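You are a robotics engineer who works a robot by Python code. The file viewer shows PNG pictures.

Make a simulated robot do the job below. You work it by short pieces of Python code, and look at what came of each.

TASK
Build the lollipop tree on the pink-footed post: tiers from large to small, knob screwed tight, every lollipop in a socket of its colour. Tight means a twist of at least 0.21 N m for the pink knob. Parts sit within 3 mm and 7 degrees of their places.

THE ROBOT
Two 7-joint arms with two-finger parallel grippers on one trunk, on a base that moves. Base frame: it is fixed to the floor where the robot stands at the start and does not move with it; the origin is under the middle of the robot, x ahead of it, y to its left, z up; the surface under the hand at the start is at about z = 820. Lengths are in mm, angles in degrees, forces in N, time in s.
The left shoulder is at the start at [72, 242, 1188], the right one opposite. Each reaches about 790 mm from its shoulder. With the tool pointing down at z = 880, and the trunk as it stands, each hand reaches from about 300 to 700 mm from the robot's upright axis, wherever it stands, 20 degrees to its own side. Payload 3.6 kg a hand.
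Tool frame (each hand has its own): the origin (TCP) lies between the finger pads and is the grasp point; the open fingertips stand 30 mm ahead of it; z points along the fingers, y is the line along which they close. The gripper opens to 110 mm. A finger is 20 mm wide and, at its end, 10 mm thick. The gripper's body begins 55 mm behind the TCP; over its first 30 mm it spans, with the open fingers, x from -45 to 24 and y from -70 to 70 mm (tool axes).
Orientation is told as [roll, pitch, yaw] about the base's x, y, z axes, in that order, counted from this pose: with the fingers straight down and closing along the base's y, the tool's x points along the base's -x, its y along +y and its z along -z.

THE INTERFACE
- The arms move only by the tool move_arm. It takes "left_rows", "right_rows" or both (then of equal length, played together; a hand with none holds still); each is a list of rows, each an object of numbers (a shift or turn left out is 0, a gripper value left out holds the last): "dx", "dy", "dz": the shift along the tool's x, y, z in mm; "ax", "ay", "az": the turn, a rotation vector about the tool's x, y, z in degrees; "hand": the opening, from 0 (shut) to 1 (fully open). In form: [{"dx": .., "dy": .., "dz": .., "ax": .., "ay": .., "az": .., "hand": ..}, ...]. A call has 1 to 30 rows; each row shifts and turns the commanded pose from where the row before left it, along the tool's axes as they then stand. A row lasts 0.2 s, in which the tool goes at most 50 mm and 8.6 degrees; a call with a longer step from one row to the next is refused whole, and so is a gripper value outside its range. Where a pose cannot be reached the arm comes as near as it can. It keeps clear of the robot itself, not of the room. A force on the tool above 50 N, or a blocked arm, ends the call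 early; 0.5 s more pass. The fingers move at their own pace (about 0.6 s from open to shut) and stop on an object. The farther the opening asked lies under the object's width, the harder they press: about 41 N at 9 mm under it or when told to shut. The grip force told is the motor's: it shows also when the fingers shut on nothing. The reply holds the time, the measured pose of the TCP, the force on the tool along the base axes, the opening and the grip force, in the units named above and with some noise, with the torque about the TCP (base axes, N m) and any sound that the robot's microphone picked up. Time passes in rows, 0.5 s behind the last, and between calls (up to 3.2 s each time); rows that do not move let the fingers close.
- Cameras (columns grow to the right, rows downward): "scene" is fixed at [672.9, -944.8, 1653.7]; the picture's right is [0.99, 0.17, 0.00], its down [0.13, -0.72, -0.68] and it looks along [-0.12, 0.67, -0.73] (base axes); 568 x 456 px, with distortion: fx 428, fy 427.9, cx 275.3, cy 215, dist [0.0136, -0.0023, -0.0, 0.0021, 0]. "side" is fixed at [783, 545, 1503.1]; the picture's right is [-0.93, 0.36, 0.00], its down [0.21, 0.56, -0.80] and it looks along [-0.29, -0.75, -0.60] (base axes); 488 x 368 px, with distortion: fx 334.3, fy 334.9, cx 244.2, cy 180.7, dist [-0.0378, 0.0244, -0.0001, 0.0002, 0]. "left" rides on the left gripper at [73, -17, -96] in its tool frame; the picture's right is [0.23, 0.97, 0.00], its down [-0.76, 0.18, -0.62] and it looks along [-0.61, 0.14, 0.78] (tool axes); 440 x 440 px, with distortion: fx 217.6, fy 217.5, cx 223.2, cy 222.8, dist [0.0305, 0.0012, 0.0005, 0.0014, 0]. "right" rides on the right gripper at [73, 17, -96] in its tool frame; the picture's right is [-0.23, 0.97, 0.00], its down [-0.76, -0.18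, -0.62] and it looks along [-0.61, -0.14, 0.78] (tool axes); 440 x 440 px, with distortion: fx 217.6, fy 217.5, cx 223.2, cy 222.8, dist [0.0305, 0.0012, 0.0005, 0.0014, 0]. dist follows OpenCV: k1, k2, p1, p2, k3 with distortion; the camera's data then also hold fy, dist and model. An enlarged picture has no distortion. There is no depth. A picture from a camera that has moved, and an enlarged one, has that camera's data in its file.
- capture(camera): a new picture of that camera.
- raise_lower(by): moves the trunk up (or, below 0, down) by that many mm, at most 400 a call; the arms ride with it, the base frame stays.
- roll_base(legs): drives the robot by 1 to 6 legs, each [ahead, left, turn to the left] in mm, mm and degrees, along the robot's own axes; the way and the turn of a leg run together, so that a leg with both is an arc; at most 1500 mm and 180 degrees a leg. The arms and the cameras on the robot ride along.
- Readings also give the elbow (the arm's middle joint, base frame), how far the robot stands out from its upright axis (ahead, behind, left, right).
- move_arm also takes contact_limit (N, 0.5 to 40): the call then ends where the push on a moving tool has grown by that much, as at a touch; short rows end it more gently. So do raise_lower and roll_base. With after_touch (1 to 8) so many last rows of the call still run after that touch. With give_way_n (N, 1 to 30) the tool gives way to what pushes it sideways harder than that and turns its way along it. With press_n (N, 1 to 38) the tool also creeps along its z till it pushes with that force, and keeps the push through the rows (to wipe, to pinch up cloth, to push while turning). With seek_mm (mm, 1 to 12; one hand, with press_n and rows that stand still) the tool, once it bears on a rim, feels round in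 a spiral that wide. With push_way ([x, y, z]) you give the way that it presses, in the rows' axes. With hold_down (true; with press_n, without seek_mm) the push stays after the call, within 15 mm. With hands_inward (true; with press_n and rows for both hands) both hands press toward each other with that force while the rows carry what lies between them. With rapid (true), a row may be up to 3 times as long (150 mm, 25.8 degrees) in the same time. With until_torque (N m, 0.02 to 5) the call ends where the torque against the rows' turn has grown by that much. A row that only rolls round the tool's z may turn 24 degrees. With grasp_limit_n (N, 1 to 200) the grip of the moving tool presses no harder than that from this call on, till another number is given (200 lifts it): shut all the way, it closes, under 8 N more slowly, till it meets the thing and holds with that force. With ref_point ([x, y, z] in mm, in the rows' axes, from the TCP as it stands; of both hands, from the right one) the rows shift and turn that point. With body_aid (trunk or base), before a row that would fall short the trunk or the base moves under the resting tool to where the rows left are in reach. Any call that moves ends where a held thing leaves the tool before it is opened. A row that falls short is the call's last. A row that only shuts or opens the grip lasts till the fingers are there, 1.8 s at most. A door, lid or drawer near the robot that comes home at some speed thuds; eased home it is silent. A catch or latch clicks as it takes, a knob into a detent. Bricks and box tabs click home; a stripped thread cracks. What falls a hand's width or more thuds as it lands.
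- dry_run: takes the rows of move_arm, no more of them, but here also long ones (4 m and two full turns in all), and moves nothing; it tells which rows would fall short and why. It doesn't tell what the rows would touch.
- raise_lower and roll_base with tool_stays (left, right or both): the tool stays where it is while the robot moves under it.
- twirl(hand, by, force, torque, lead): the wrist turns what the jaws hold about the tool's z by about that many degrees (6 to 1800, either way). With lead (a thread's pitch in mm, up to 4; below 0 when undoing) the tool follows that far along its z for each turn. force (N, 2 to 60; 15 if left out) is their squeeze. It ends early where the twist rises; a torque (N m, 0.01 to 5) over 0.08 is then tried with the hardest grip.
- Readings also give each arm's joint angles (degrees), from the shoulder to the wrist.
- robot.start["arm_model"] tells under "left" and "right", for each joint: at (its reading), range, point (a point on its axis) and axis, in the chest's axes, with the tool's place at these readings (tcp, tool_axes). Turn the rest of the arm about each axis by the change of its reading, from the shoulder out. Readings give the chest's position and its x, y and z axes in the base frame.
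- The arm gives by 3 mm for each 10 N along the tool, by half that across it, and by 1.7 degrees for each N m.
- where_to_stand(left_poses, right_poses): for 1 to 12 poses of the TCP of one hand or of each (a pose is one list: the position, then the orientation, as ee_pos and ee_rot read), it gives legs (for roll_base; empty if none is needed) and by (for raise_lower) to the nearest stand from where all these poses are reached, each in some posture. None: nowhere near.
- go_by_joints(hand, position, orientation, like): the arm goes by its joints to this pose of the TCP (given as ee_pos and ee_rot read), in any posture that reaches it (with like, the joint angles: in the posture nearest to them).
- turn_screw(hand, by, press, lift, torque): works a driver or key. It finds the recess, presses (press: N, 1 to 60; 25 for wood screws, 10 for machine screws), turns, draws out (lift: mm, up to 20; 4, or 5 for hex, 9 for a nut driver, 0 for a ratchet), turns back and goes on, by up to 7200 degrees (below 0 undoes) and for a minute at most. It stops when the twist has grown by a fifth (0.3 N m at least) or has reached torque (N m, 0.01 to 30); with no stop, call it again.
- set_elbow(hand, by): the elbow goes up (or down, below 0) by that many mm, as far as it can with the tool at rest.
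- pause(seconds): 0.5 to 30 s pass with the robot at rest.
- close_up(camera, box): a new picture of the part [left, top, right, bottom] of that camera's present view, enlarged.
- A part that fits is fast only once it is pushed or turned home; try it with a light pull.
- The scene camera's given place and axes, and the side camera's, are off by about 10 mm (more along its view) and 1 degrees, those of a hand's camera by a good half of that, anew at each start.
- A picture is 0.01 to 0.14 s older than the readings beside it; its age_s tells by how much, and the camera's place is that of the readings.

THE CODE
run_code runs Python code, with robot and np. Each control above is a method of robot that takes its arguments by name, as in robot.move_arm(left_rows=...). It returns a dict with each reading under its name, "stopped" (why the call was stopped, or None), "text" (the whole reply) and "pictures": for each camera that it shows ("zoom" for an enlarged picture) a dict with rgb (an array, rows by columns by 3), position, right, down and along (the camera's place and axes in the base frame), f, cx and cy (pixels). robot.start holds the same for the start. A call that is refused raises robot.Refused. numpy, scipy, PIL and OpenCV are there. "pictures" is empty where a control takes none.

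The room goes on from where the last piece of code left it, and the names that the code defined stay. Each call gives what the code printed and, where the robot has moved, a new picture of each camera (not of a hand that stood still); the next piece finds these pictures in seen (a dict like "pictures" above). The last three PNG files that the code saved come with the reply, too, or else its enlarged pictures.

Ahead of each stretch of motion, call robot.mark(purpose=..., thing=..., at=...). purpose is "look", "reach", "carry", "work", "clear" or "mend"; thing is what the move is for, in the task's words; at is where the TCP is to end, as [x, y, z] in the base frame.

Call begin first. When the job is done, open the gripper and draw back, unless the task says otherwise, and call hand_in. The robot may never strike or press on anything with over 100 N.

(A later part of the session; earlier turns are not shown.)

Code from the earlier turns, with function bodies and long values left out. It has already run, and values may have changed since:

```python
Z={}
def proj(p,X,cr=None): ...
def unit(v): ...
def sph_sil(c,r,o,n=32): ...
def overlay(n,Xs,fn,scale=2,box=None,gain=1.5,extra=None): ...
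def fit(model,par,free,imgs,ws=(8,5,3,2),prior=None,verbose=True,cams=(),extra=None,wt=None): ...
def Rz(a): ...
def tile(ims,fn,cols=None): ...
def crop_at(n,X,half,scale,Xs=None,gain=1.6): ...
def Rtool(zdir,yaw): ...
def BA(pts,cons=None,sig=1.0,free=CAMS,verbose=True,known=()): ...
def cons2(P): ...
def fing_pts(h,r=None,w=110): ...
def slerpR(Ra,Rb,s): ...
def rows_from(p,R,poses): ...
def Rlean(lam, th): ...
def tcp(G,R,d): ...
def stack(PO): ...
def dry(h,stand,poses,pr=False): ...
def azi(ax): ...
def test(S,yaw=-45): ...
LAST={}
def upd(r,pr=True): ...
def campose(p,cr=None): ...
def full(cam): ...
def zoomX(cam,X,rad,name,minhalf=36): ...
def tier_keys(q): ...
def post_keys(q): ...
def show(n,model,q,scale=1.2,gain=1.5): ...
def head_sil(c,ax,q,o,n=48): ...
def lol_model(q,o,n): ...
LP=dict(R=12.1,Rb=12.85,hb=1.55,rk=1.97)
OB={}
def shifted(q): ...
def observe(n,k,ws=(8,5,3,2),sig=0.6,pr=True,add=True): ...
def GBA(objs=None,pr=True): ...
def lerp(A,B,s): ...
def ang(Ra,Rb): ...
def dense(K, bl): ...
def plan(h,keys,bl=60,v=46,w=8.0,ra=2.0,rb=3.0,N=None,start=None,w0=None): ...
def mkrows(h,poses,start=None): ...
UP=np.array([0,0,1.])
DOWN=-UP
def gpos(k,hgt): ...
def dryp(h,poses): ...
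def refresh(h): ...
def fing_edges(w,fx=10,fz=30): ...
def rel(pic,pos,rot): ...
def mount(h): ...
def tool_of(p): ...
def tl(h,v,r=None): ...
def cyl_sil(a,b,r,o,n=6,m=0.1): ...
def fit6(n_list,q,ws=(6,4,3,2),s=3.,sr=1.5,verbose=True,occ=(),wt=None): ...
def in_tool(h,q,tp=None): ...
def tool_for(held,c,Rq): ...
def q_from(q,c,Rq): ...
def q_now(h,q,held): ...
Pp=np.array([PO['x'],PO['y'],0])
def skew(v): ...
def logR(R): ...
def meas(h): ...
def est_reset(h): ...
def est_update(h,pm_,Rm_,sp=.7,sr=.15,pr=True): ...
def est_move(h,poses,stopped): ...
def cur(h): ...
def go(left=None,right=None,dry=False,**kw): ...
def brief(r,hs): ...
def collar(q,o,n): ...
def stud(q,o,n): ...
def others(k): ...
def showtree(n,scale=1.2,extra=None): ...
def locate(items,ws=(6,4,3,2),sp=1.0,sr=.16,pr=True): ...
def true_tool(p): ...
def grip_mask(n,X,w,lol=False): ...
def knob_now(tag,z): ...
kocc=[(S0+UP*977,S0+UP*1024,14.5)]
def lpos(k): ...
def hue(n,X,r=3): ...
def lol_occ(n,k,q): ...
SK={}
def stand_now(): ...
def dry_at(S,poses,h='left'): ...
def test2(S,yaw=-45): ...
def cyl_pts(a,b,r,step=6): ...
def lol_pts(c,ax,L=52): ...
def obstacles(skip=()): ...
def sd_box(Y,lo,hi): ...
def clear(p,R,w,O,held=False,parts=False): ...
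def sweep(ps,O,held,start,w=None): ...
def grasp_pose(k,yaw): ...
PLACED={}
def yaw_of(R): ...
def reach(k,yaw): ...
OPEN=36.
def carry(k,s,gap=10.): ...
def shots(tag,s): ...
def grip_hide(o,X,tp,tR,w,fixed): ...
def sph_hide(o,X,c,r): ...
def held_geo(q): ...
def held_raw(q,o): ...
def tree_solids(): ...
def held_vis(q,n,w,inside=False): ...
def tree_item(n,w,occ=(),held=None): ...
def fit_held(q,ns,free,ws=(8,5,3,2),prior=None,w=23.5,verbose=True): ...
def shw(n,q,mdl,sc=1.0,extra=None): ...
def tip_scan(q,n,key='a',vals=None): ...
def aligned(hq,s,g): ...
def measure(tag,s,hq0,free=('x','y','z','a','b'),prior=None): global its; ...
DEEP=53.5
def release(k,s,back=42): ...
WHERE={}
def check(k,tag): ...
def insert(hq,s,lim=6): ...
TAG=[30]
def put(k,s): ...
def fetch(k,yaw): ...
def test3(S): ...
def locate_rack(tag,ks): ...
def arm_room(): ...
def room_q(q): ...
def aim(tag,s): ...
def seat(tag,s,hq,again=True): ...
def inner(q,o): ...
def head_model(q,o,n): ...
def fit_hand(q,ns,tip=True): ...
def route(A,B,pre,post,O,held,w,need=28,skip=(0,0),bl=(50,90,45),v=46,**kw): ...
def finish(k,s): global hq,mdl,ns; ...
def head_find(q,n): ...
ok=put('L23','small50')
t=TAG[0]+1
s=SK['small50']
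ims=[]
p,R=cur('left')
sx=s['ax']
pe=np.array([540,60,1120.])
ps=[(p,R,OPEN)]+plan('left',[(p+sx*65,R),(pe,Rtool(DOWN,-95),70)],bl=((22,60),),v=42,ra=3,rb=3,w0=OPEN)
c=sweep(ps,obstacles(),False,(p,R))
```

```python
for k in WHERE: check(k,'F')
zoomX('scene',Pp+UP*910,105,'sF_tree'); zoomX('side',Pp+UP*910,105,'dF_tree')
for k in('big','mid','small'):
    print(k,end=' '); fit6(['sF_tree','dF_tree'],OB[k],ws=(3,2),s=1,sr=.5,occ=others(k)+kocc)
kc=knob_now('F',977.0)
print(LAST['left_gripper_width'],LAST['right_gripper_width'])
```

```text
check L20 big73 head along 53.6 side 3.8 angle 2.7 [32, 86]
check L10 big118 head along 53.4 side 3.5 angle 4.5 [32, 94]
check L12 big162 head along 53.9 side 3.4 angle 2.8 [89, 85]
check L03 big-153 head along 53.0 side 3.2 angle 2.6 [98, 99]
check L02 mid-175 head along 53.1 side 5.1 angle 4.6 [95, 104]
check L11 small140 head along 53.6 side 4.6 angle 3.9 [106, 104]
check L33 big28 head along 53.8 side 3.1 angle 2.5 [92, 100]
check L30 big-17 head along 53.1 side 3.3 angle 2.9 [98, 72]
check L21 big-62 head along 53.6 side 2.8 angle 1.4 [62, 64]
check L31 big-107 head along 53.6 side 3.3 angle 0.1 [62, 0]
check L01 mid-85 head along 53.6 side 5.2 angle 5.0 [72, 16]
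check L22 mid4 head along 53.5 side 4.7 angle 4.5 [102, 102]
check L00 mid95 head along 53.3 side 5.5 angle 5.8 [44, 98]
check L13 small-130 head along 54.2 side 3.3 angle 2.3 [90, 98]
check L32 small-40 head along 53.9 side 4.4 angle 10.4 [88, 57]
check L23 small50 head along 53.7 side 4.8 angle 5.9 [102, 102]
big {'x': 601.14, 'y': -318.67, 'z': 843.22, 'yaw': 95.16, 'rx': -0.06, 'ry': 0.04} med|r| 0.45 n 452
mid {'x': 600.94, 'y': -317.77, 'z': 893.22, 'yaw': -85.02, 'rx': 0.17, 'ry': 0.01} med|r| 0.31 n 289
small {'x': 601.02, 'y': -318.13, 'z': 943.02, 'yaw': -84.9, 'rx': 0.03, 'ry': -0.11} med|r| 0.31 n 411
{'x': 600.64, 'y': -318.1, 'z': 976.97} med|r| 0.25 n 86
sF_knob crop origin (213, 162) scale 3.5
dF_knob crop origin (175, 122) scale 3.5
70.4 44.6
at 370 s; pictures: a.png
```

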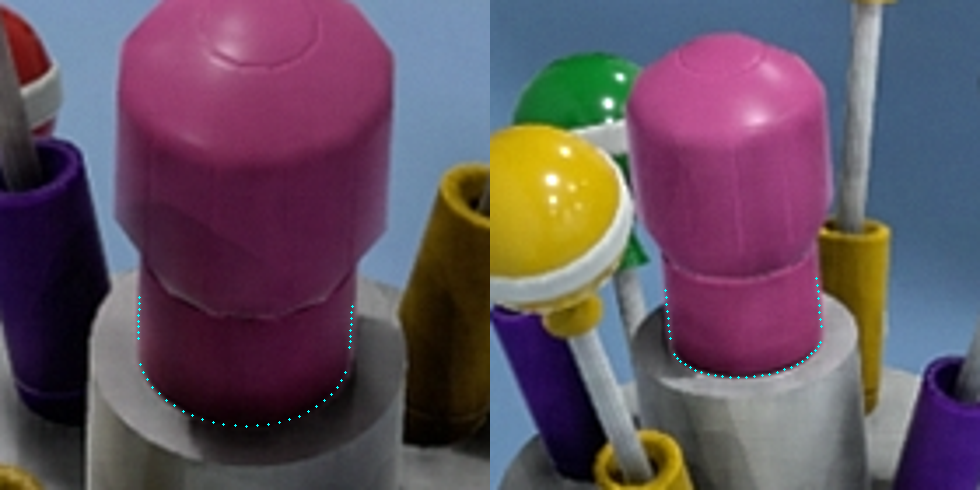

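```python
s=SK['small-40']; ns=[]
for cam,a in(('scene','s'),('side','d')):
    n=f'{a}F_32'; zoomX(cam,s['m']+s['ax']*25,45,n); ns.append(n)
def headonly(q,o,n):
    c=np.array([q['x'],q['y'],q['z']]); return head_sil(c,unit(c-(s['m']-s['ax']*25.7)),LP,o)
c0=s['m']+s['ax']*53.5+np.array([3,-3,-1.3])
q=fit(headonly,dict(x=c0[0],y=c0[1],z=c0[2]),['x','y','z'],ns,ws=(6,4,3,2))
c=np.array([q['x'],q['y'],q['z']]); tip=s['m']-s['ax']*25.7; ax=unit(c-tip); print('lean from floor to head',np.degrees(np.arccos(ax@s['ax'])),'length',np.linalg.norm(c-tip))
ims=[]
for n in ns:
    o=campose(Z[n])[1]; X=np.vstack([headonly(q,o,n)[0],cyl_sil(c-ax*24,c-ax*53,2,o,10,0)[0]]); ims.append(crop_at(n,s['m']+s['ax']*25,130,2.5,X))
tile(ims,'a.png')
```

```text
{'x': 642.63, 'y': -353.21, 'z': 1026.64} med|r| 0.43 n 66
lean from floor to head 3.231090154382641 length 79.45089714534673
sF_32 crop origin (154, 96) scale 2.5
dF_32 crop origin (114, 56) scale 2.5
at 370 s; pictures: a.png
```

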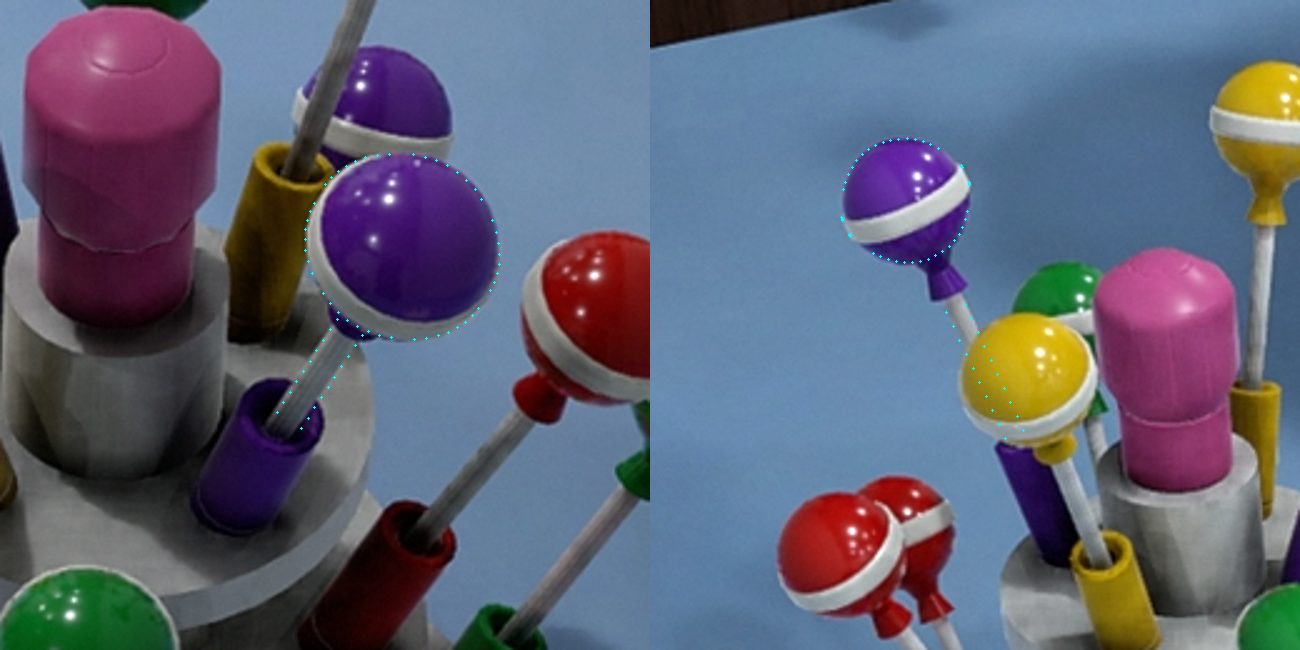

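Request:
hand_in()

```text
Handed in.
```

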